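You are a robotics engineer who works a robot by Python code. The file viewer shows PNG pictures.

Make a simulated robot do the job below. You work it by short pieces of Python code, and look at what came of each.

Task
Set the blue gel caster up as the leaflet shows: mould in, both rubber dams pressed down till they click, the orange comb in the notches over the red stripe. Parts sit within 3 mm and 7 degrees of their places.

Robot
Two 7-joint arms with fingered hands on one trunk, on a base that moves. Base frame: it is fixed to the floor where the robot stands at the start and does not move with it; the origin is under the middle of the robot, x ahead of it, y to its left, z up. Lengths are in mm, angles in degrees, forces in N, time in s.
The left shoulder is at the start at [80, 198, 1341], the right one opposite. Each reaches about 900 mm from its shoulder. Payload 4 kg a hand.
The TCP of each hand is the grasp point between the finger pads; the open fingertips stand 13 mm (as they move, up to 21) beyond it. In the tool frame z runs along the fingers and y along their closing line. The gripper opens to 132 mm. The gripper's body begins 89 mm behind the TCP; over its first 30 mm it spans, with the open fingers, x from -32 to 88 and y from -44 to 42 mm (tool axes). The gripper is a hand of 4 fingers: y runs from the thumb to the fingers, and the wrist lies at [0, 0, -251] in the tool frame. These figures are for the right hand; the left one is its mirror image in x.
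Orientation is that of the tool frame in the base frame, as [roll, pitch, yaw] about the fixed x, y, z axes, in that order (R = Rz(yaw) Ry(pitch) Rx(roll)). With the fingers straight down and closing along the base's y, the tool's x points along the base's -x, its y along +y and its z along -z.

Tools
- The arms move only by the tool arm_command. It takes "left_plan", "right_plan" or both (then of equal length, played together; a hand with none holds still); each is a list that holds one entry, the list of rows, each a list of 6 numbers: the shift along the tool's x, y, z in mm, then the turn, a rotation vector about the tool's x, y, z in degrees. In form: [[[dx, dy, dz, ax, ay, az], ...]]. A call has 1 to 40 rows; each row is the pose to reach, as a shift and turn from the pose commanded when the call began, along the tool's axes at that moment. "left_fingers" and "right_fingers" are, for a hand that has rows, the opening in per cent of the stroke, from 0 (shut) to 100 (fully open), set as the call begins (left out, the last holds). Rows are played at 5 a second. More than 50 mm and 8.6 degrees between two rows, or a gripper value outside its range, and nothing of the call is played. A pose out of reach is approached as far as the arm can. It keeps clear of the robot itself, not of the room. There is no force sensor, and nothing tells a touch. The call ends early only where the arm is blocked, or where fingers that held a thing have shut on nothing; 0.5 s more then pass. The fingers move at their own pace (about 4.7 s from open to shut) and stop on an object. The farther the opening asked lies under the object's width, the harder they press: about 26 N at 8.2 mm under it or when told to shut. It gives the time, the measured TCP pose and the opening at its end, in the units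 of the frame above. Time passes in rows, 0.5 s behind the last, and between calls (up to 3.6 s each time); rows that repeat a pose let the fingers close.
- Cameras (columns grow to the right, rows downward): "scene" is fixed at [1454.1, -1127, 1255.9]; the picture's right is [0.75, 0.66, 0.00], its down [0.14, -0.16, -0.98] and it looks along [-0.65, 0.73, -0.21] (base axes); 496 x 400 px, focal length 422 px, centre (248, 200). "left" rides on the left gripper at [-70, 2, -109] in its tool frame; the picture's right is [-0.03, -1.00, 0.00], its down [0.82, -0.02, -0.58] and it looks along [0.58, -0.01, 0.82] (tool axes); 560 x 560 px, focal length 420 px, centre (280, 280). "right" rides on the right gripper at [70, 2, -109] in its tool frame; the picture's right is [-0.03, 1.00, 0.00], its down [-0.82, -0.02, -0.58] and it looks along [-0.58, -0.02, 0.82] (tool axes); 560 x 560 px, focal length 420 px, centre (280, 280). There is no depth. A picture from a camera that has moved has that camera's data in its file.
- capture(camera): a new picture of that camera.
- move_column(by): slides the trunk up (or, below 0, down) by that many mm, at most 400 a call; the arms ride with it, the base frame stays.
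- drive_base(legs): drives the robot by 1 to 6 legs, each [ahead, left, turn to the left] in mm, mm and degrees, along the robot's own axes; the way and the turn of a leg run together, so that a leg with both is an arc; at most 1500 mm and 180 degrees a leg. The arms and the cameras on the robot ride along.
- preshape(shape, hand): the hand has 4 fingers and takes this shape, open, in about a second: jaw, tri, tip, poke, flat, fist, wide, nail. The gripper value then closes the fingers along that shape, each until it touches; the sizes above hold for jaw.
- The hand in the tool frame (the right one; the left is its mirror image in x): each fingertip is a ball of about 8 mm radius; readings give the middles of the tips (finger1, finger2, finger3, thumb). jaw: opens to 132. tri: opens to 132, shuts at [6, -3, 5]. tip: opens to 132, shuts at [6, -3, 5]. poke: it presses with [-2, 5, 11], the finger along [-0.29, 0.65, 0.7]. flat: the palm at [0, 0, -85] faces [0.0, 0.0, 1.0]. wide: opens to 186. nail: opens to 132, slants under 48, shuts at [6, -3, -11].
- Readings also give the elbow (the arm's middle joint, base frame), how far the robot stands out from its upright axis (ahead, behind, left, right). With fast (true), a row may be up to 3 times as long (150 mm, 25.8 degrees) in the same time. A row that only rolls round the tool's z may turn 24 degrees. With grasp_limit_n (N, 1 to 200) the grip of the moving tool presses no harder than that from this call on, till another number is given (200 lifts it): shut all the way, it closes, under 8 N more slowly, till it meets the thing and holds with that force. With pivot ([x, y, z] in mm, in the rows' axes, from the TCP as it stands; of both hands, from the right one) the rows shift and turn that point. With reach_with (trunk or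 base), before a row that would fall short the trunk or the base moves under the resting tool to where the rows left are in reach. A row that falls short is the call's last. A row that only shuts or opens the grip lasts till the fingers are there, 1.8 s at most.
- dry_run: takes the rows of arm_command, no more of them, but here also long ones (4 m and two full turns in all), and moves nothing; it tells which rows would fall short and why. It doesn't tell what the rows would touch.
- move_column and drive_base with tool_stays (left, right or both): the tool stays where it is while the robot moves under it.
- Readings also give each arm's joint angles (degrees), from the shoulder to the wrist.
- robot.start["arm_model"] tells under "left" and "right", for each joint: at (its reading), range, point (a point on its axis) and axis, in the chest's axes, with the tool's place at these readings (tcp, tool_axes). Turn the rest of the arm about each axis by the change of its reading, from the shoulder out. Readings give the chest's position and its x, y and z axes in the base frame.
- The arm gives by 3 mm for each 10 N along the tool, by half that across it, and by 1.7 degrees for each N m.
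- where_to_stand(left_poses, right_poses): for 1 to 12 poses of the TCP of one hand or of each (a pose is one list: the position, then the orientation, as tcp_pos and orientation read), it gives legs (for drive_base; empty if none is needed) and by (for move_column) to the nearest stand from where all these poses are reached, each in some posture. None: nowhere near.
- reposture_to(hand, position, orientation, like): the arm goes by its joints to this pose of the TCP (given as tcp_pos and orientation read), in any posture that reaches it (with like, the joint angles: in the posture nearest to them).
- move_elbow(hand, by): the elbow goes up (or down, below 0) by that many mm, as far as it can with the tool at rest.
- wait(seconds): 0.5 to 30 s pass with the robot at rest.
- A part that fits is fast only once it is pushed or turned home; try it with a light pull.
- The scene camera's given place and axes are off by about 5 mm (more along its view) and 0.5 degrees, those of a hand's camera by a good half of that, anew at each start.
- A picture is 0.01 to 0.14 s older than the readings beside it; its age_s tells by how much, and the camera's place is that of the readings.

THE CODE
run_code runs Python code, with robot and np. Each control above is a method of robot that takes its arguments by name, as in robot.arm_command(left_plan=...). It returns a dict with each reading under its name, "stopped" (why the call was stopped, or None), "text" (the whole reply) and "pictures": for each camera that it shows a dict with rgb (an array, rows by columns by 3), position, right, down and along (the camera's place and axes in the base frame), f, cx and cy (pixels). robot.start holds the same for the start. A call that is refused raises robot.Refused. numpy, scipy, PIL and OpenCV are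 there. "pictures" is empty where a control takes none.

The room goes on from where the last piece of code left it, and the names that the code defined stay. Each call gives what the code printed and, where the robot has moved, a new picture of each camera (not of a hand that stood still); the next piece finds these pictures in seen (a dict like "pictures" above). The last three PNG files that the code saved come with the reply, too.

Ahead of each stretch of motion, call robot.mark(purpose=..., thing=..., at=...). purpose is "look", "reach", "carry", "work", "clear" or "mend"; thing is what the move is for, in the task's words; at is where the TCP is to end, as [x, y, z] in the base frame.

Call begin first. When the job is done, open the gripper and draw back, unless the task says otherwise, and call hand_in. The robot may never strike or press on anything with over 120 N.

Request:
begin()

```text
The code runs in /workdir/runs/start0.
t: 0.0
left_tcp_pos: [511.9, -47.7, 987.0]
left_orientation: [-180.0, -0.1, -180.0]
left_gripper_width: 132.2
left_shape: jaw
left_fingertips: [[-17.4, 74.1, 4.2], [17.7, 74.4, 4.5], [17.5, -74.2, 4.7], [-17.4, -73.8, 5.1]]
left_joint angles: [-29.6, 15.2, 45.5, 57.2, 106.4, 163.2, -134.0]
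left_elbow: [262.2, 96.8, 1124.9]
right_tcp_pos: [351.3, -377.2, 986.3]
right_orientation: [179.9, 0.0, 180.0]
right_gripper_width: 131.9
right_shape: jaw
right_fingertips: [[17.6, 74.4, 5.3], [-17.4, 73.8, 5.3], [-18.1, -73.6, 5.5], [17.8, -73.9, 5.0]]
right_joint angles: [33.4, -41.5, 88.6, 71.0, 105.8, 163.9, -17.6]
right_elbow: [108.6, -219.1, 1127.6]
trunk travel left (down, up): [-750.0, 90.0]
robot x, y, heading: [2.6, -0.3, -0.1]
stands out: [607.0, 275.0, 289.0, 459.0]
chest position: [2.1, -2.7, 1340.9]
chest axes: [[1.0, 0.0, -0.0018], [0.0, 1.0, 0.001], [0.0018, -0.001, 1.0]]
at 0 s; pictures: scene, right, left
```

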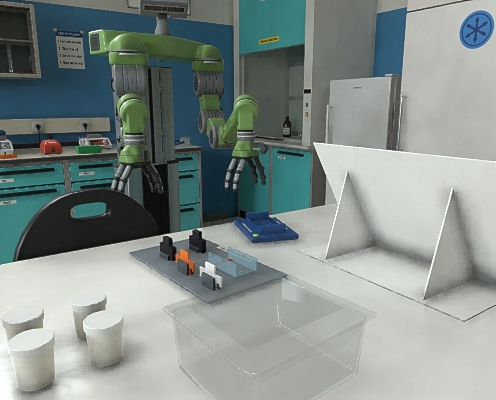

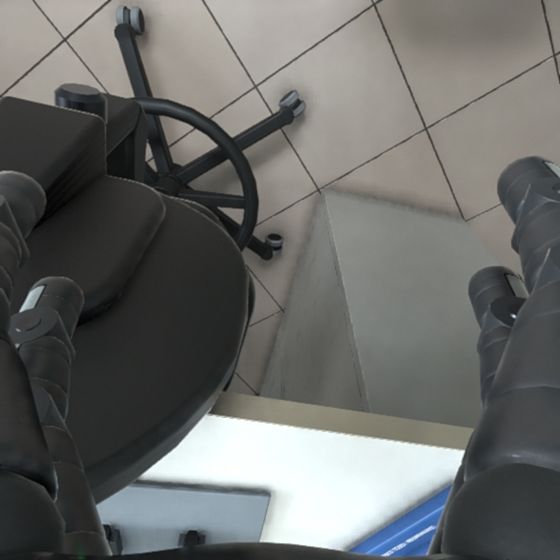

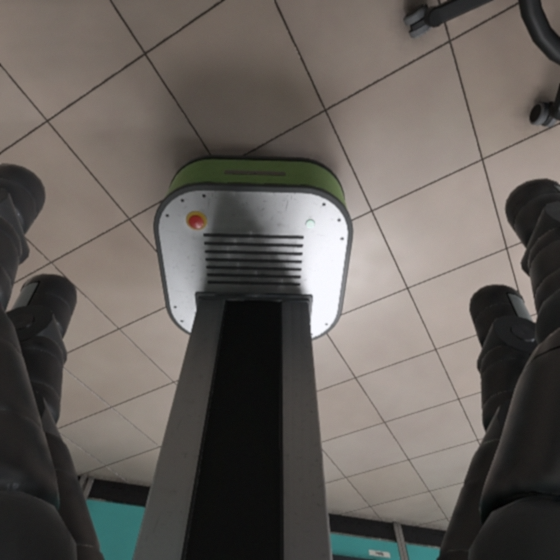

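```python
from PIL import Image
import json
print(robot.start.keys())
print(robot.start['text'])
print(robot.start['arm_model'])
P=robot.start['pictures']
for k,v in P.items():
    print(k,{a:b for a,b in v.items() if a!='rgb'})
im=Image.fromarray(P['scene']['rgb'])
im.resize((1488,1200),Image.LANCZOS).save('s_full.png')
im.crop((120,195,320,315)).resize((1600,960),Image.BICUBIC).save('s_crop.png')
print([m for m in dir(robot) if not m.startswith('_')])
```

```text
dict_keys(['stopped', 'text', 't', 'left_tcp_pos', 'left_orientation', 'left_gripper_width', 'left_shape', 'left_fingertips', 'left_joint angles', 'left_elbow', 'right_tcp_pos', 'right_orientation', 'right_gripper_width', 'right_shape', 'right_fingertips', 'right_joint angles', 'right_elbow', 'trunk travel left (down, up)', 'robot x, y, heading', 'stands out', 'chest position', 'chest axes', 'pictures', 'arm_model'])
t: 0.0
left_tcp_pos: [511.9, -47.7, 987.0]
left_orientation: [-180.0, -0.1, -180.0]
left_gripper_width: 132.2
left_shape: jaw
left_fingertips: [[-17.4, 74.1, 4.2], [17.7, 74.4, 4.5], [17.5, -74.2, 4.7], [-17.4, -73.8, 5.1]]
left_joint angles: [-29.6, 15.2, 45.5, 57.2, 106.4, 163.2, -134.0]
left_elbow: [262.2, 96.8, 1124.9]
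right_tcp_pos: [351.3, -377.2, 986.3]
right_orientation: [179.9, 0.0, 180.0]
right_gripper_width: 131.9
right_shape: jaw
right_fingertips: [[17.6, 74.4, 5.3], [-17.4, 73.8, 5.3], [-18.1, -73.6, 5.5], [17.8, -73.9, 5.0]]
right_joint angles: [33.4, -41.5, 88.6, 71.0, 105.8, 163.9, -17.6]
right_elbow: [108.6, -219.1, 1127.6]
trunk travel left (down, up): [-750.0, 90.0]
robot x, y, heading: [2.6, -0.3, -0.1]
stands out: [607.0, 275.0, 289.0, 459.0]
chest position: [2.1, -2.7, 1340.9]
chest axes: [[1.0, 0.0, -0.0018], [0.0, 1.0, 0.001], [0.0018, -0.001, 1.0]]
{'left': {'at': [-29.56, 15.18, 45.54, 57.22, 106.41, 163.23, -134.02], 'range': [[-107.0, 107.0], [-66.0, 124.0], [-26.0, 95.0], [2.0, 147.0], [-164.0, 164.0], [-164.0, 164.0], [-172.0, 172.0]], 'point': [[77.4, 199.0, 100.1], [77.5, 198.9, 0.1], [116.1, 177.1, -161.9], [258.9, 96.1, -212.3], [348.6, 45.2, -198.1], [507.9, -45.1, -100.5], [508.1, -45.2, -170.5]], 'axis': [[-0.0018, 0.001, 1.0], [-0.4933, -0.8699, 0.0], [-0.4933, -0.8699, 0.0], [-0.4933, -0.8699, 0.0], [-0.7676, 0.4353, -0.4704], [-0.6031, 0.6233, 0.4977], [-0.0027, 0.0014, 1.0]], 'slides': [False, False, False, False, False, False, False], 'tcp': [508.6, -45.5, -351.9], 'tool_axes': [[-1.0, -0.0001, -0.0027], [-0.0001, 1.0, -0.0013], [0.0027, -0.0014, -1.0]]}, 'right': {'at': [33.44, -41.5, 88.61, 70.98, 105.85, 163.87, -17.6], 'range': [[-107.0, 107.0], [-66.0, 124.0], [-26.0, 95.0], [2.0, 147.0], [-164.0, 164.0], [-164.0, 164.0], [-172.0, 172.0]], 'point': [[77.4, -196.0, 100.5], [77.5, -196.1, 0.5], [-15.1, -134.9, -125.5], [108.2, -216.4, -213.1], [194.2, -273.2, -198.7], [346.8, -373.9, -100.6], [347.0, -374.0, -170.6]], 'axis': [[0.0018, -0.001, -1.0], [-0.551, -0.8345, -0.0001], [-0.551, -0.8345, -0.0001], [-0.551, -0.8345, -0.0001], [0.7353, -0.4856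, 0.4728], [0.8268, -0.2625, -0.4975], [0.0028, -0.0012, -1.0]], 'slides': [False, False, False, False, False, False, False], 'tcp': [347.5, -374.2, -352.0], 'tool_axes': [[-1.0, 0.0001, -0.0028], [0.0001, 1.0, -0.0012], [0.0028, -0.0012, -1.0]]}}
scene {'position': array([ 1454.1, -1127. ,  1255.9]), 'right': array([0.7505, 0.6608, 0.    ]), 'down': array([ 0.1396, -0.1585, -0.9774]), 'along': array([-0.6459,  0.7336, -0.2113]), 'f': 422.2, 'cx': 248.0, 'cy': 200.0, 'age_s': 0.034}
right {'position': array([ 282. , -375.5, 1094.6]), 'right': array([0.0255, 0.9997, 0.0016]), 'down': array([ 0.8167, -0.0218,  0.5767]), 'along': array([ 0.5765, -0.0133, -0.8169]), 'f': 419.8, 'cx': 280.0, 'cy': 280.0, 'age_s': 0.047}
left {'position': array([ 582.4,  -46.2, 1095.3]), 'right': array([ 2.530e-02, -9.997e-01, -2.000e-04]), 'down': array([-0.8159, -0.0208,  0.5778]), 'along': array([-0.5776, -0.0144, -0.8162]), 'f': 419.8, 'cx': 280.0, 'cy': 280.0, 'age_s': 0.036}
['Refused', 'start']
at 0 s; pictures: s_full.png, s_crop.png
```

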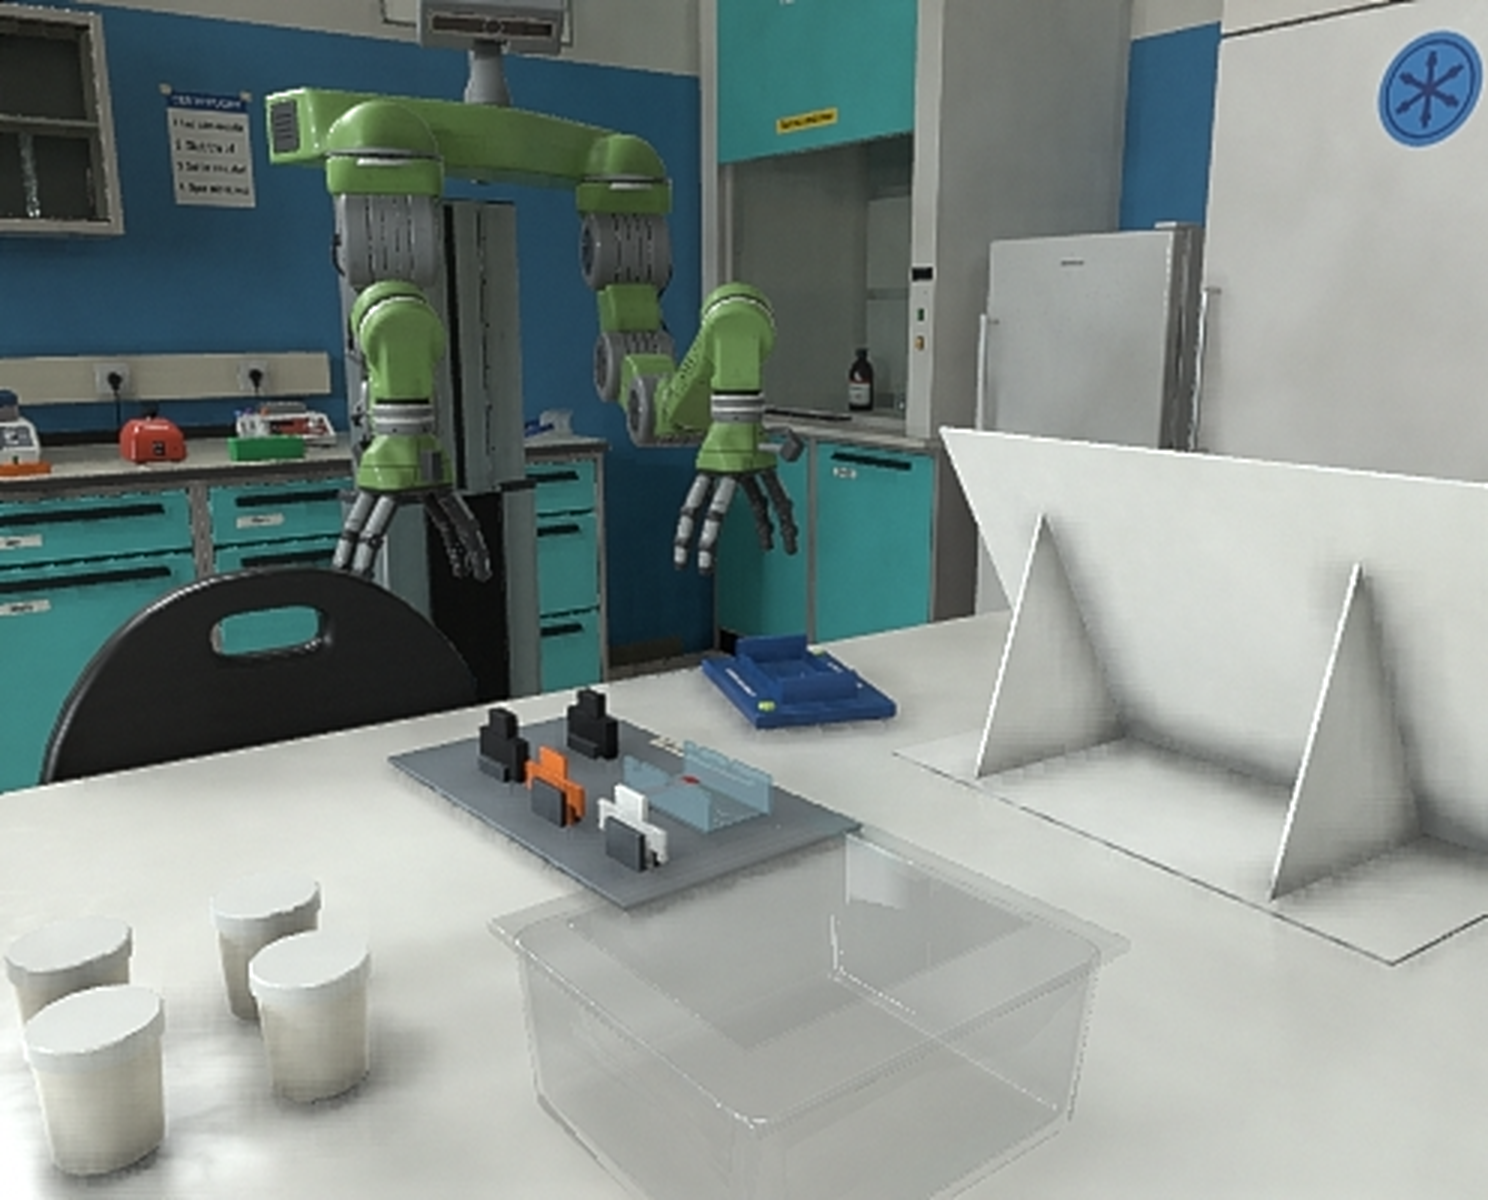

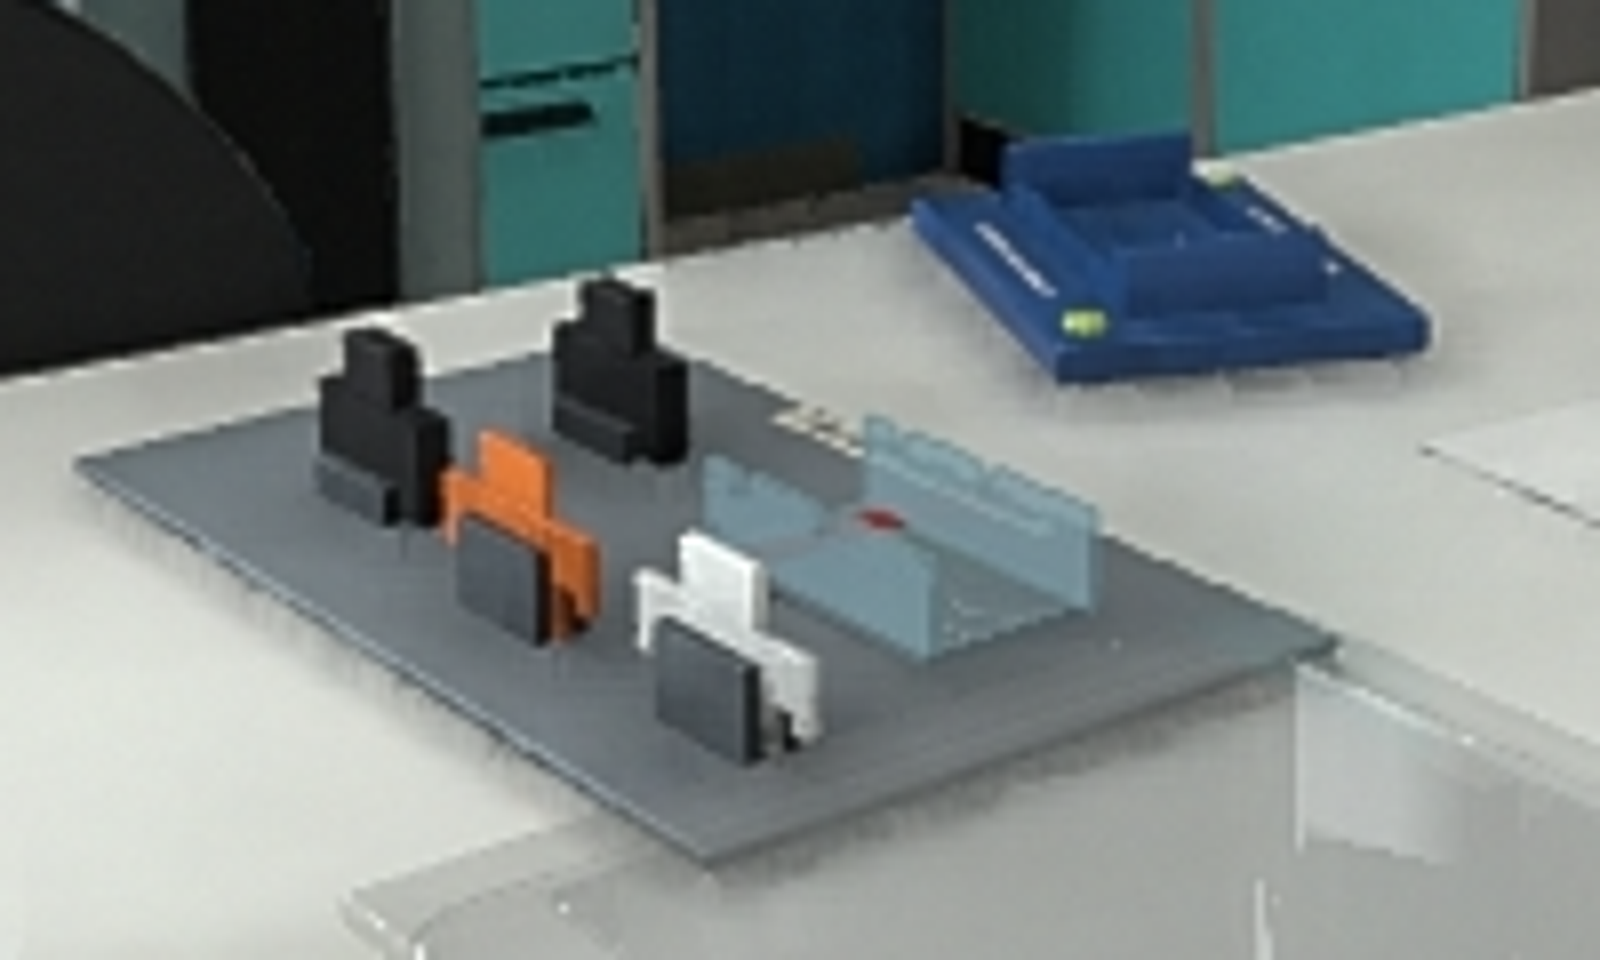

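```python
from scipy.spatial.transform import Rotation as Rot
import cv2
np.set_printoptions(precision=1,suppress=True,linewidth=150)
def ray(p,u,v):
    d=p['along']+p['right']*(u-p['cx'])/p['f']+p['down']*(v-p['cy'])/p['f']
    return np.array(p['position'],float),d/np.linalg.norm(d)
def onz(p,u,v,z):
    o,d=ray(p,u,v); return o+d*(z-o[2])/d[2]
def proj(p,X):
    X=np.asarray(X,float)-p['position']
    z=X@p['along']
    return np.stack([p['cx']+p['f']*(X@p['right'])/z,p['cy']+p['f']*(X@p['down'])/z],-1)
def tri(obs):
    A=np.zeros((3,3));b=np.zeros(3)
    for p,u,v in obs:
        o,d=ray(p,u,v);M=np.eye(3)-np.outer(d,d);A+=M;b+=M@o
    X=np.linalg.solve(A,b)
    return X,[np.round(proj(p,X)-[u,v],1) for p,u,v in obs]
from PIL import ImageDraw
def crop(p,box,s,name,grid=True,gamma=1.0,step=10):
    a=p['rgb']
    if gamma!=1: a=(255*(a/255.)**gamma).astype(np.uint8)
    im=Image.fromarray(a).crop(box).resize((int((box[2]-box[0])*s),int((box[3]-box[1])*s)),Image.BICUBIC)
    d=ImageDraw.Draw(im)
    if grid:
        for x in range((box[0]//step+1)*step,box[2],step):
            d.line([((x-box[0])*s,0),((x-box[0])*s,6)],fill=(255,255,0)); d.text(((x-box[0])*s-8,7),str(x),fill=(255,0,0))
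        for y in range((box[1]//step+1)*step,box[3],step):
            d.line([(0,(y-box[1])*s),(6,(y-box[1])*s)],fill=(255,255,0)); d.text((8,(y-box[1])*s-5),str(y),fill=(255,0,0))
    im.save(name); return im
S0=P['scene'];R0=P['right']
crop(R0,(80,380,480,560),4,'r.png',step=20)
for z in (740,760,780,800,820,840,860,880):
    print(z,'edge scene',onz(S0,0,264.5,z),onz(S0,336,204,z),' edge right',onz(R0,210,414,z),onz(R0,463,450,z))
```

```text
740 edge scene [ -70.1 -667.4  740. ] [312.3 907.6 740. ]  edge right [ 748.5 -480.2  740. ] [ 840.9 -123.8  740. ]
760 edge scene [ -11.  -685.3  760. ] [356.6 828.7 760. ]  edge right [ 722.2 -474.3  760. ] [ 809.4 -138.   760. ]
780 edge scene [  48.1 -703.1  780. ] [400.8 749.8 780. ]  edge right [ 695.9 -468.4  780. ] [ 777.8 -152.1  780. ]
800 edge scene [ 107.2 -720.9  800. ] [445.1 670.9 800. ]  edge right [ 669.6 -462.5  800. ] [ 746.3 -166.3  800. ]
820 edge scene [ 166.3 -738.7  820. ] [489.4 592.1 820. ]  edge right [ 643.3 -456.6  820. ] [ 714.8 -180.5  820. ]
840 edge scene [ 225.4 -756.5  840. ] [533.6 513.2 840. ]  edge right [ 617.  -450.7  840. ] [ 683.3 -194.7  840. ]
860 edge scene [ 284.4 -774.3  860. ] [577.9 434.3 860. ]  edge right [ 590.7 -444.8  860. ] [ 651.8 -208.9  860. ]
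880 edge scene [ 343.5 -792.2  880. ] [622.1 355.4 880. ]  edge right [ 564.3 -438.9  880. ] [ 620.2 -223.1  880. ]
at 0 s; pictures: r.png
```

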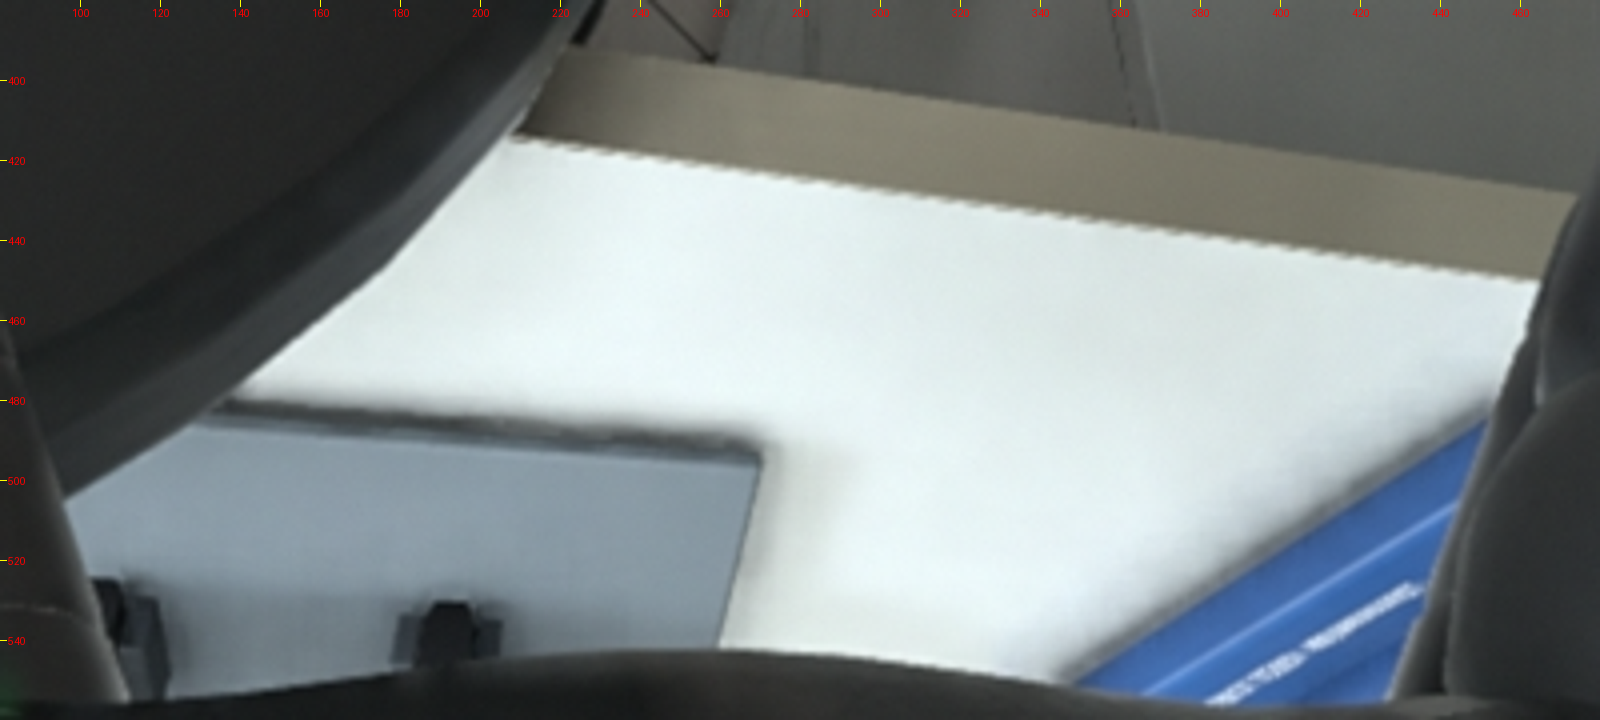

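```python
for z in (900,905,910,915):
    print(z,'edge scene',onz(S0,0,264.5,z),onz(S0,336,204,z),' edge right',onz(R0,210,414,z),onz(R0,463,450,z))
def sc(x,y): return 120+x/8,195+y/8
z=910
for n,q,h in [('tray a',(78,462),4),('tray b',(710,858),4),('tray c',(1335,640),4),('caster a',(912,203),18),('caster b',(1057,350),18),('caster c',(1430,315),18),
  ('mould fl',(930,657),4),('mould fr',(1095,610),4),('dam1 bot',(425,528),4),('dam2 bot',(668,465),4),('comb holder',(545,645),4),('w comb holder',(750,765),4)]:
    print(n,onz(S0,*sc(*q),z+h))
print('tray corner R',onz(R0,270.5,495.5,z+4),onz(R0,130,485.5,z+4),onz(R0,260,541,z+4))
print('caster R',onz(R0,350,549,z),onz(R0,451,485,z))
for n,q in [('leaf base a',(893,752)),('leaf base b',(1393,963)),('strut1',(977,777)),('strut1b',(1125,735)),('strut2',(1272,900)),('strut2b',(1420,835)),('tub a',(540,1100)),('tub b',(835,975)),('tub c',(1070,1110)),('cup',(320,1080))]:
    print(n,onz(S0,q[0]/3,q[1]/3,z))
```

```text
900 edge scene [ 402.6 -810.   900. ] [666.4 276.6 900. ]  edge right [ 538. -433.  900.] [ 588.7 -237.3  900. ]
905 edge scene [ 417.4 -814.4  905. ] [677.5 256.9 905. ]  edge right [ 531.5 -431.5  905. ] [ 580.8 -240.9  905. ]
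910 edge scene [ 432.2 -818.9  910. ] [688.5 237.1 910. ]  edge right [ 524.9 -430.   910. ] [ 572.9 -244.4  910. ]
915 edge scene [ 446.9 -823.3  915. ] [699.6 217.4 915. ]  edge right [ 518.3 -428.5  915. ] [ 565.1 -248.   915. ]
tray a [ 594.1 -584.8  914. ]
tray b [ 933.7 -643.3  914. ]
tray c [ 963.8 -446.4  914. ]
caster a [ 611.7 -233.8  928. ]
caster b [ 772.4 -336.7  928. ]
caster c [ 840.5 -225.   928. ]
mould fl [ 891.7 -525.1  914. ]
mould fr [ 902.9 -472.   914. ]
dam1 bot [ 718.1 -551.4  914. ]
dam2 bot [ 730.5 -468.3  914. ]
comb holder [ 810.5 -585.9  914. ]
w comb holder [ 904.6 -602.5  914. ]
tray corner R [ 627.  -391.8  914. ] [ 608.4 -504.1  914. ] [ 708.7 -404.8  914. ]
caster R [ 737.9 -317.9  910. ] [ 622.3 -243.2  910. ]
leaf base a [ 884.8 -293.   910. ]
leaf base b [1298.3 -404.3  910. ]
strut1 [ 968.6 -298.7  910. ]
strut1b [1009.7 -123.2  910. ]
strut2 [1219.8 -368.1  910. ]
strut2b [1260.8 -195.9  910. ]
tub a [1041.9 -799.9  910. ]
tub b [1073.7 -619.8  910. ]
tub c [1227.3 -646.7  910. ]
cup [ 952.1 -858.   910. ]
at 0 s; pictures: none, as the robot has not moved
```

```python
L0=P['left']
for n,q,z in [('wheel1',(293,103),30),('wheel2',(272,246),30),('wheel3',(128,18),30),('hub',(165,180),100),('ped corner',(323,190),0),('ped b',(465,220),0),('ped c',(262,392),0),('ring',(258,210),300),('seat',(250,300),650),('seat',(250,300),600),('back',(210,412),920),('back2',(100,500),1000)]:
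    print(n,onz(R0,*q,z))
for n,q,z in [('wheel1',(543,113),30),('wheel2',(417,20),30),('base front',(260,158),50),('base front top',(260,185),280),('base l',(155,220),280),('base r',(352,230),280)]:
    print('L',n,onz(L0,*q,z))
# board's top corner: in the plane of the stand's near end
o,d=ray(S0,314,143); u=np.array([1298.3-884.8,-404.3+293,0]);u/=np.linalg.norm(u)
t=((np.array([884.8,-293,910])-o)@u)/(d@u); print('board top corner',o+t*d)
o,d=ray(S0,336,200); t=((np.array([884.8,-293,910])-o)@u)/(d@u); print('board edge',o+t*d)
# chair back top
for x in (440,470,500):
    o,d=ray(S0,92,190); print('chair top',o+d*(x-o[0])/d[0])
r=robot.where_to_stand(right_poses=[[850,-490,930,180,0,170],[700,-548,965,180,0,170],[795,-578,960,180,0,170],[726,-229,945,180,0,148],[726,-229,980,180,0,-122]])
print(r['text'])
```

```text
wheel1 [ 516.  -348.5   30. ]
wheel2 [ 910.5 -413.2   30. ]
wheel3 [ 334.  -702.5   30. ]
hub [ 672.6 -669.2  100. ]
ped corner [ 752.3 -266.3    0. ]
ped b [855.7 148.7   0. ]
ped c [1591.5 -477.8    0. ]
ring [ 664.  -429.5  300. ]
seat [ 627.5 -423.8  650. ]
seat [ 666.4 -429.2  600. ]
back [ 509.7 -426.8  920. ]
back2 [ 464.4 -458.7 1000. ]
L wheel1 [ 340.9 -690.2   30. ]
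L wheel2 [ 524.3 -343.6   30. ]
L base front [219.5  -4.5  50. ]
L base front top [243.  -13.5 280. ]
L base l [157.4 213.5 280. ]
L base r [ 143.8 -215.1  280. ]
board top corner [ 895.9 -251.8 1175. ]
board edge [ 917.5 -171.7 1024.2]
chair top [ 440.  -587.2 1050. ]
chair top [ 470.  -603.2 1056.1]
chair top [ 500.  -619.1 1062.1]
legs: [[300.0, -75.0, 0.0]]
by: 0.0
at 0 s; pictures: scene
```

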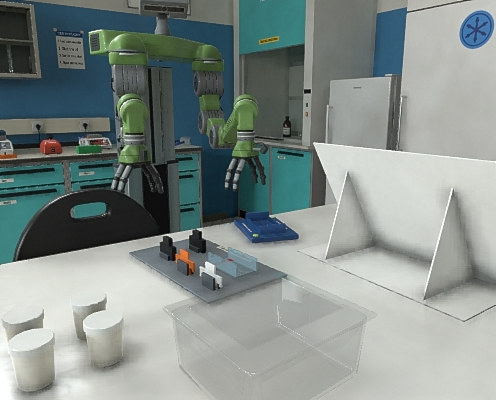

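```python
from scipy.spatial.transform import Slerp
def RPY(o): return Rot.from_euler('xyz',o,degrees=True)
def down(az,tilt=0,hand='right'):
    # tool pointing down, its camera looking toward azimuth az; tilt leans the fingers toward az
    base=RPY([180,0,180]) if hand=='right' else RPY([180,0,0])
    return Rot.from_euler('z',az,degrees=True)*Rot.from_euler('y',-tilt,degrees=True)*base
last=robot.start
def meas(h,r=None):
    r=r or last
    return np.array(r[h+'_tcp_pos'],float),RPY(r[h+'_orientation'])
cmd={h:meas(h) for h in ('left','right')}
def rows_of(h,poses):
    p0,R_0=cmd[h]
    return [[float(x) for x in np.r_[R_0.inv().apply(p-p0),(R_0.inv()*R).as_rotvec(degrees=True)]] for p,R in poses]
def ease(n):
    t=np.arange(1,n+1)/n
    return 0.5*t+0.5*(3*t**2-2*t**3)
def line(a,b,n=None,step=35,rstep=6.5):
    (p0,Ra),(p1,Rb)=a,b
    p1=np.array(p1,float)
    if n is None: n=max(1,int(np.ceil(max(np.linalg.norm(p1-p0)/step,np.degrees((Ra.inv()*Rb).magnitude())/rstep))))
    sl=Slerp([0,1],Rot.concatenate([Ra,Rb]))
    return [(p0+(p1-p0)*s,sl(min(s,1))) for s in ease(n)]
D=np.array([360,-30,0.])
RL=down(-72,25,'left')
pL=np.array([940,175,1250.])-RL.apply([-70,2,-109])-D
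print(pL,RL.as_euler('xyz',degrees=True))
pR=np.array([400,-410,1100.]); RR=down(-9.5)
pl=line(cmd['left'],(pL,RL)); n=len(pl); pr=line(cmd['right'],(pR,RR),n)
print(n)
print(robot.dry_run(left_plan=[rows_of('left',pl)],right_plan=[rows_of('right',pr)])['text'])
print('column',onz(L0,197,295,280),onz(L0,312,297,280), onz(L0,133,558,950),onz(L0,335,558,950))
```

```text
[ 615.7  101.5 1180.8] [180. -25. -72.]
17
right hand would fall short: row 5, 6, 7, 8, 9, 10, 11, 12, 13, 14, 15, 16, 17 (row 5: joint 3, 6 at its end (1 is at the shoulder); short by 9.0 mm and 1.0 degrees; no clear posture reaches the last pose from here; it does with the base -71.0 mm ahead and 71.0 to the left; it does with the tool turned by [-5.0, -30.0, 0.0] degrees about the base axes; with reach_with the robot looks for a place from which the rows are in reach)
left fingertips at the last pose, as now bent (base frame): [[540.0, 93.0, 1169.0], [550.0, 62.0, 1184.0], [691.0, 108.0, 1185.0], [681.0, 139.0, 1169.0]]
right fingertips at the last pose, as now bent (base frame): [[393.0, -332.0, 1096.0], [429.0, -338.0, 1096.0], [404.0, -484.0, 1096.0], [369.0, -478.0, 1096.0]]
column [-44.6 140.8 280. ] [ -43.6 -140.2  280. ] [204.7  61.7 950. ] [208.9 -99.5 950. ]
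at 0 s; pictures: scene
```

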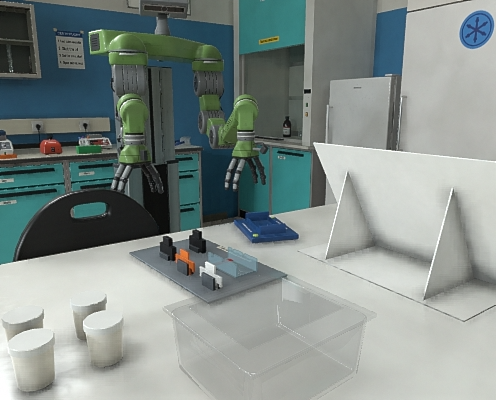

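```python
from scipy.optimize import least_squares
AM=robot.start['arm_model']
def fk(h,q):
    m=AM[h]; R=np.eye(3); t=np.zeros(3); pts=[]
    for i in range(7):
        a=np.array(m['axis'][i]);a=a/np.linalg.norm(a);c=np.array(m['point'][i])
        pts.append(R@c+t)
        th=np.radians(q[i]-m['at'][i]);K=np.array([[0,-a[2],a[1]],[a[2],0,-a[0]],[-a[1],a[0],0]])
        Ri=np.eye(3)+np.sin(th)*K+(1-np.cos(th))*K@K
        t=R@(c-Ri@c)+t; R=R@Ri
    return R@np.array(m['tcp'])+t,R@np.array(m['tool_axes']).T,pts
def ik(h,p,R,q0=None):
    m=AM[h];lo,hi=np.array(m['range']).T
    q0=np.clip(m['at'] if q0 is None else q0,lo+.01,hi-.01)
    Rm=R.as_matrix()
    def f(q):
        a,b,_=fk(h,q); return np.r_[a-p,200*(b-Rm).ravel(),0.001*(q-q0)]
    s=least_squares(f,q0,bounds=(lo,hi),max_nfev=60)
    return s.x,np.linalg.norm(s.fun[:12])
for z in (-280,-310,-340,-370,-400,-450,-500):
    out=[]
    for r_ in (200,250,300,350,400,450,500,550,580):
        q,e=ik('right',np.array([77+r_*np.cos(.55),-196-r_*np.sin(.55),z]),down(-10))
        out.append(f'{e:5.0f}')
    print(z,out)
for r_ in (300,400,500):
    q,e=ik('right',np.array([77+r_*np.cos(.55),-196-r_*np.sin(.55),-490]),down(-10)); print(q,e,np.array(fk('right',q)[2])[2:6])
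```

```text
-280 ['   62', '   41', '   42', '   37', '   19', '    0', '    0', '    0', '    0']
-310 ['   41', '   19', '   22', '   15', '    0', '    0', '    0', '    0', '    0']
-340 ['   19', '    0', '    0', '    0', '    0', '    0', '    0', '    0', '    0']
-370 ['    0', '    0', '    0', '    0', '    0', '    0', '    0', '    0', '    0']
-400 ['    0', '    0', '    0', '    0', '    0', '    0', '    0', '    0', '    0']
-450 ['    0', '    0', '    0', '    0', '    0', '    0', '    0', '    0', '    0']
-500 ['    0', '    0', '    0', '    0', '    0', '    0', '    0', '    0', '    0']
[ 31.6 -36.8  58.2  82.5 132.4 130.9  20.8] 0.0013143374836132949 [[  -8.  -143.6 -134.1]
 [  73.  -193.4 -277.2]
 [ 161.1 -247.5 -288.6]
 [ 332.8 -352.8 -238.6]]
[ 31.5 -14.1  53.3  63.2 134.  128.5  22.4] 0.0013142262278852289 [[  43.  -174.9 -162.5]
 [ 157.5 -245.2 -269.5]
 [ 245.3 -299.2 -283.6]
 [ 418.  -405.1 -238.6]]
[ 31.5  13.   38.7  44.9 139.5 119.3  27.9] 0.0013149661458767303 [[ 109.9 -215.9 -163.1]
 [ 241.4 -296.7 -238.6]
 [ 327.6 -349.6 -263. ]
 [ 503.3 -457.4 -238.6]]
at 0 s; pictures: none, as the robot has not moved
```

```python
def show(r,keys=('t','stopped')):
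    global last
    last=r
    print({k:r.get(k) for k in keys})
    for h in ('left','right'):
        if h+'_tcp_pos' in r: print(h,r[h+'_tcp_pos'],r[h+'_orientation'],'w',r[h+'_gripper_width'],'q',r[h+'_joint angles'])
    print('chest',r.get('chest position'),'base',r.get('robot x, y, heading'))
def sync():
    for h in ('left','right'): cmd[h]=meas(h)
def go(left=None,right=None,**kw):
    a={}
    if left is not None: a['left_plan']=[rows_of('left',left)]
    if right is not None: a['right_plan']=[rows_of('right',right)]
    r=robot.arm_command(**a,**kw)
    if left is not None: cmd['left']=left[-1]
    if right is not None: cmd['right']=right[-1]
    show(r)
    if r['stopped']: print(r['text'])
    return r
robot.mark(purpose='reach',thing='mould',at=[400,-380,1090])
r=robot.move_column(by=85); show(r); sync()
pR=np.array([400,-380,1090.]); RR=down(-9.5)
pl=line(cmd['left'],(pL,RL)); n=len(pl); pr=line(cmd['right'],(pR,RR),n)
t=robot.dry_run(left_plan=[rows_of('left',pl)],right_plan=[rows_of('right',pr)])['text']; print(t)
if 'fall short' not in t:
    robot.mark(purpose='look',thing='leaflet',at=[float(x) for x in pL+D])
    r=go(pl,pr)
```

```text
{'t': 1.6, 'stopped': None}
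left [511.9, -47.4, 1071.2] [179.9, -0.1, -180.0] w 132.2 q [-29.6, 14.6, 47.9, 55.3, 107.2, 162.4, -133.2]
right [351.8, -377.3, 1071.1] [179.9, -0.1, 180.0] w 131.9 q [33.4, -42.3, 90.4, 69.7, 106.6, 163.1, -16.9]
chest [2.2, -1.5, 1421.9] base [2.6, -0.3, -0.1]
every row is in reach
left fingertips at the last pose, as now bent (base frame): [[540.0, 93.0, 1170.0], [550.0, 62.0, 1185.0], [691.0, 108.0, 1185.0], [681.0, 139.0, 1170.0]]
right fingertips at the last pose, as now bent (base frame): [[393.0, -302.0, 1086.0], [428.0, -308.0, 1086.0], [404.0, -454.0, 1086.0], [368.0, -448.0, 1086.0]]
{'t': 6.1, 'stopped': None}
left [615.0, 102.7, 1182.7] [-179.8, -25.0, -71.9] w 132.2 q [0.8, 22.5, 48.6, 56.5, 137.4, 158.9, -37.8]
right [399.4, -379.0, 1091.5] [-180.0, -0.1, 170.8] w 131.9 q [29.7, -30.2, 89.9, 58.8, 104.6, 165.0, -5.8]
chest [2.3, 0.5, 1429.2] base [2.6, -0.3, -0.1]
at 6 s; pictures: scene, right, left
```

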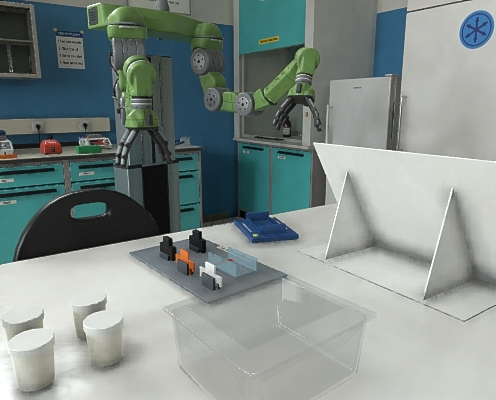

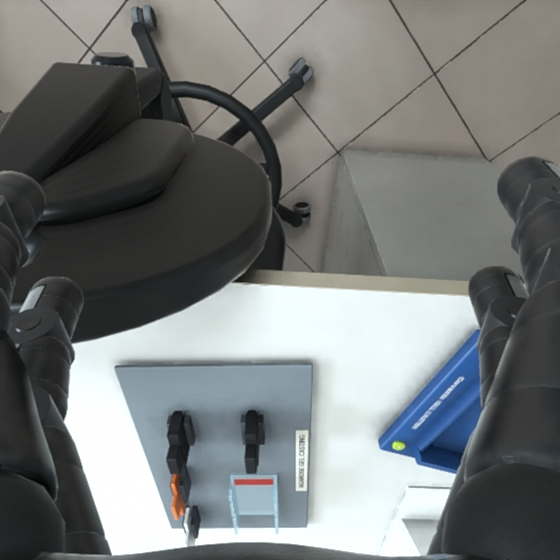

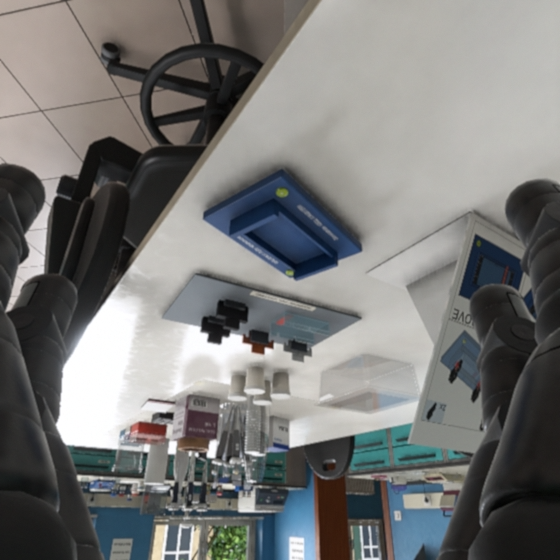

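```python
R1,L1,S1=seen['right'],seen['left'],seen['scene']
crop(L1,(190,160,380,370),6,'l.png',gamma=0.7)
crop(R1,(100,320,490,560),4,'r.png',gamma=0.8,step=20)
print('board top',tri([(L1,408,443),(S0,314,143)]))
print('leaf base',tri([(L1,366,273),(S0,297.7,250.7),(R1,407,486)]))
print('tray a',tri([(L1,162.5,316),(S0,129.7,252.8),(R1,114.5,366.5)]))
print('tray d',tri([(L1,196,273),(R0,270.5,495.5),(R1,312.5,365)]))
print('tray c',tri([(L1,361,317),(S0,286.9,275),(R1,307,527)]))
for k in (L1,R1): print({a:b for a,b in k.items() if a!='rgb'})
```

```text
board top (array([ 884.9, -230.5, 1173.6]), [array([-2. , -0.4]), array([ 0.9, -0.1])])
leaf base (array([ 892.8, -299.5,  908.8]), [array([-3.6,  0.9]), array([1.1, 1.8]), array([2.9, 2.8])])
tray a (array([ 603.4, -585.2,  911. ]), [array([-2.3,  2.3]), array([2.2, 2. ]), array([-1.2,  0.1])])
tray d (array([ 641.4, -392.2,  906.9]), [array([ 0. , -0.1]), array([0.4, 0.5]), array([-0.5, -0.3])])
tray c (array([ 966. , -445.3,  912.1]), [array([-1.8,  0.9]), array([1.1, 1. ]), array([1.1, 0.4])])
{'position': array([ 579.7,  205.3, 1251. ]), 'right': array([ 0.9,  0.3, -0. ]), 'down': array([ 0.2, -0.5,  0.9]), 'along': array([ 0.3, -0.8, -0.5]), 'f': 419.8, 'cx': 280.0, 'cy': 280.0, 'age_s': 0.034}
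{'position': array([ 330.3, -364.8, 1200.2]), 'right': array([ 0.2,  1. , -0. ]), 'down': array([ 0.8, -0.2,  0.6]), 'along': array([ 0.6, -0.1, -0.8]), 'f': 419.8, 'cx': 280.0, 'cy': 280.0, 'age_s': 0.045}
at 6 s; pictures: l.png, r.png
```

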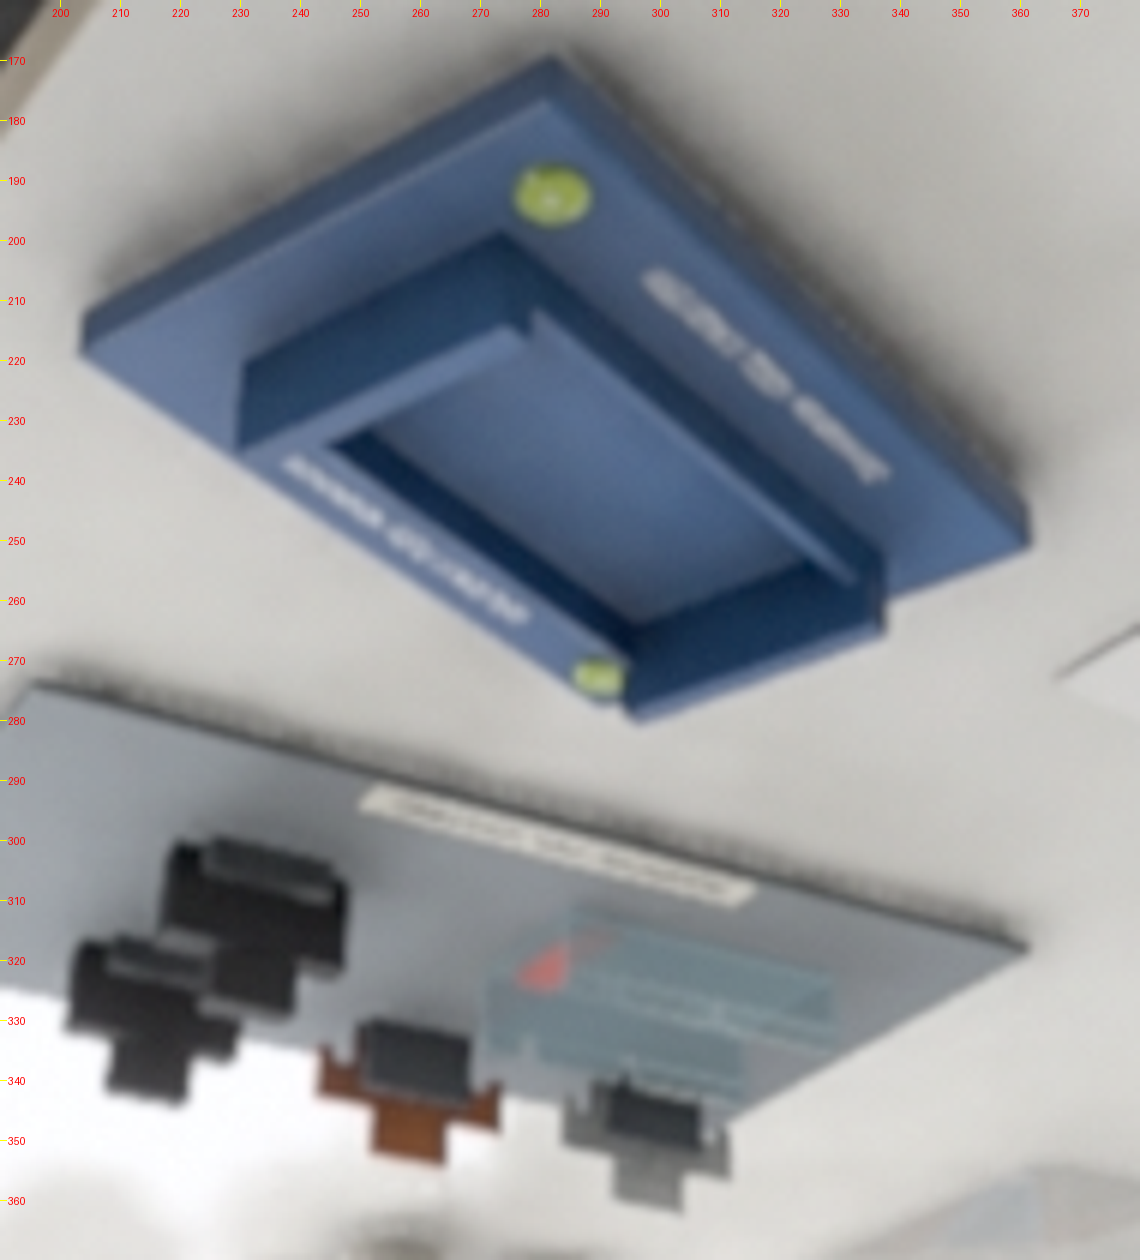

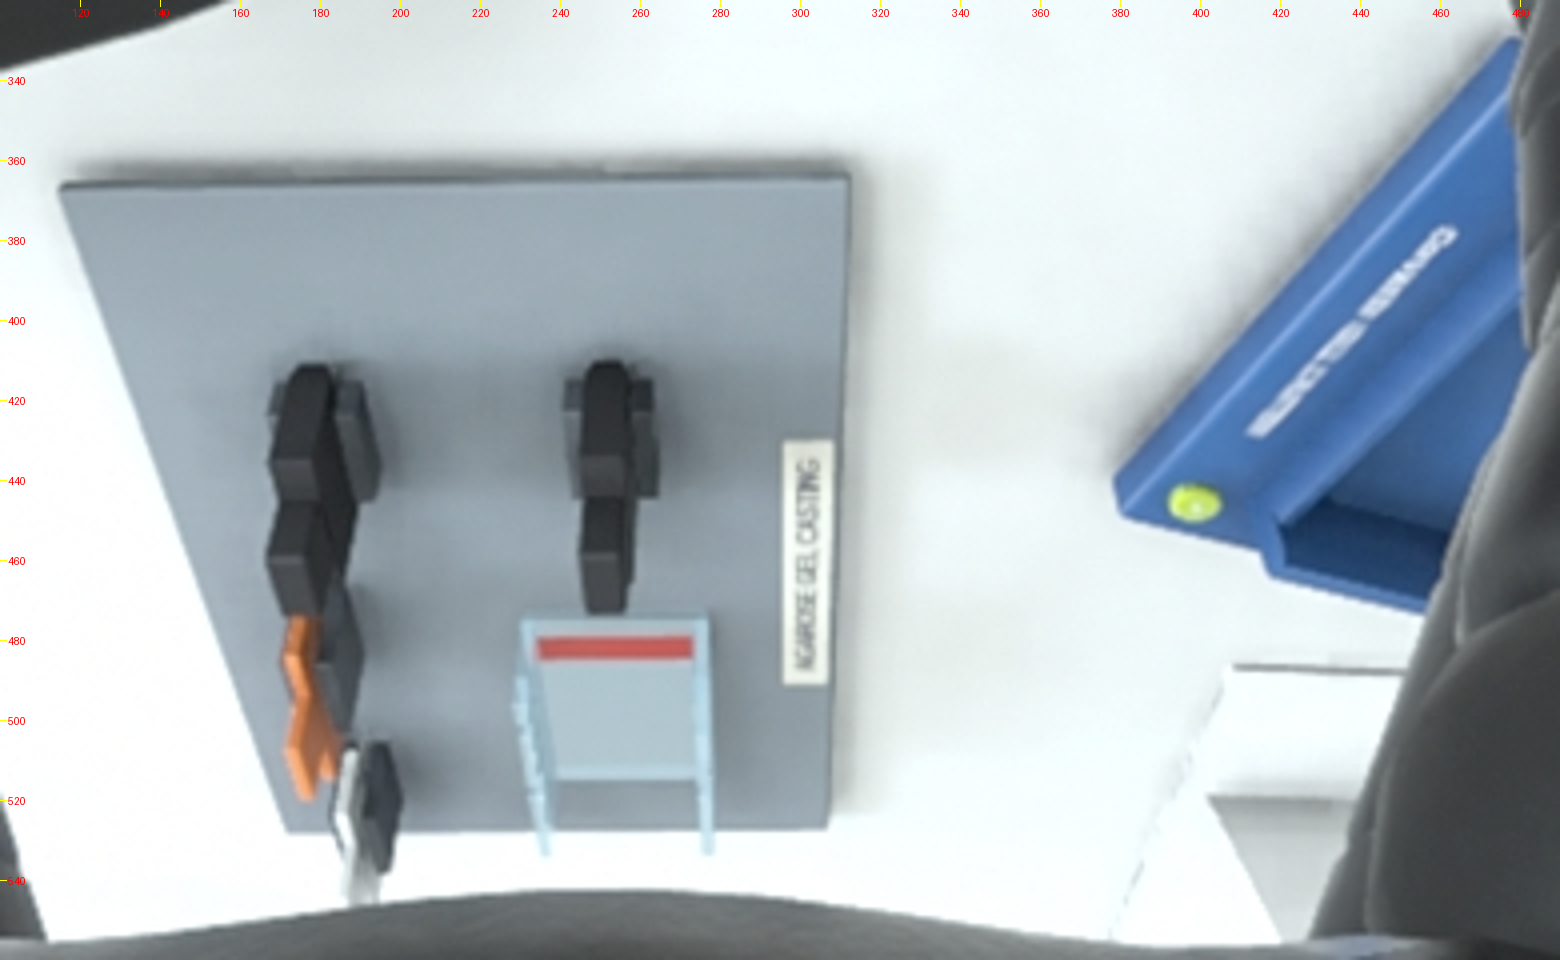

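```python
robot.mark(purpose='reach',thing='mould',at=[760,-410,1091])
r=robot.drive_base(legs=[[360,-30,0]]); show(r); sync()
```

```text
{'t': 9.5, 'stopped': None}
left [977.1, 80.7, 1182.0] [-180.0, -25.0, -71.4] w 132.2 q [0.8, 22.6, 48.4, 56.4, 137.5, 158.8, -37.7]
right [767.0, -403.1, 1091.8] [-179.9, -0.2, 171.4] w 131.9 q [29.6, -30.3, 90.1, 58.6, 104.6, 165.0, -5.7]
chest [367.6, -28.8, 1430.1] base [360.7, -26.9, 0.4]
at 9 s; pictures: scene, right, left
```

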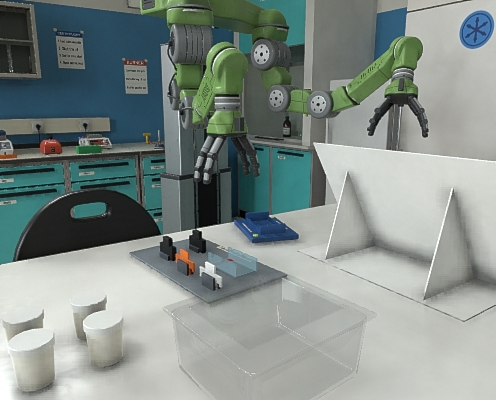

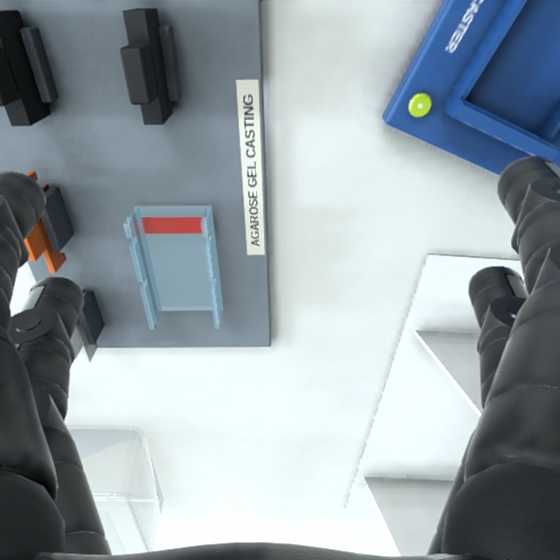

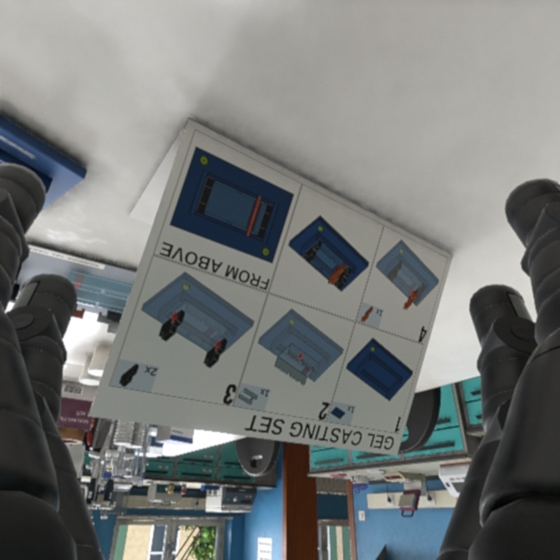

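```python
R2,L2,S2=seen['right'],seen['left'],seen['scene']
def avg(cam,n=6):
    ps=[robot.capture(camera=cam)['pictures'][cam] for _ in range(n)]
    p=dict(ps[-1]); p['rgb']=np.mean([q['rgb'].astype(float) for q in ps],0).round().astype(np.uint8)
    return p
L2=avg('left');R2=avg('right');S2=avg('scene')
src=np.float32([[398,454],[89,416],[190,119],[452,252]]);dst=np.float32([[0,0],[1720,0],[1720,1200],[0,1200]])
H=cv2.getPerspectiveTransform(src,dst)
a=cv2.warpPerspective(L2['rgb'],H,(1720,1200),flags=cv2.INTER_CUBIC)
a=(255*np.clip(a/175.,0,1)**0.75).astype(np.uint8)
Image.fromarray(a).save('leaf.png')
crop(R2,(100,185,250,345),8,'r.png',gamma=1.3)
```

```text
at 9 s; pictures: leaf.png, r.png
```

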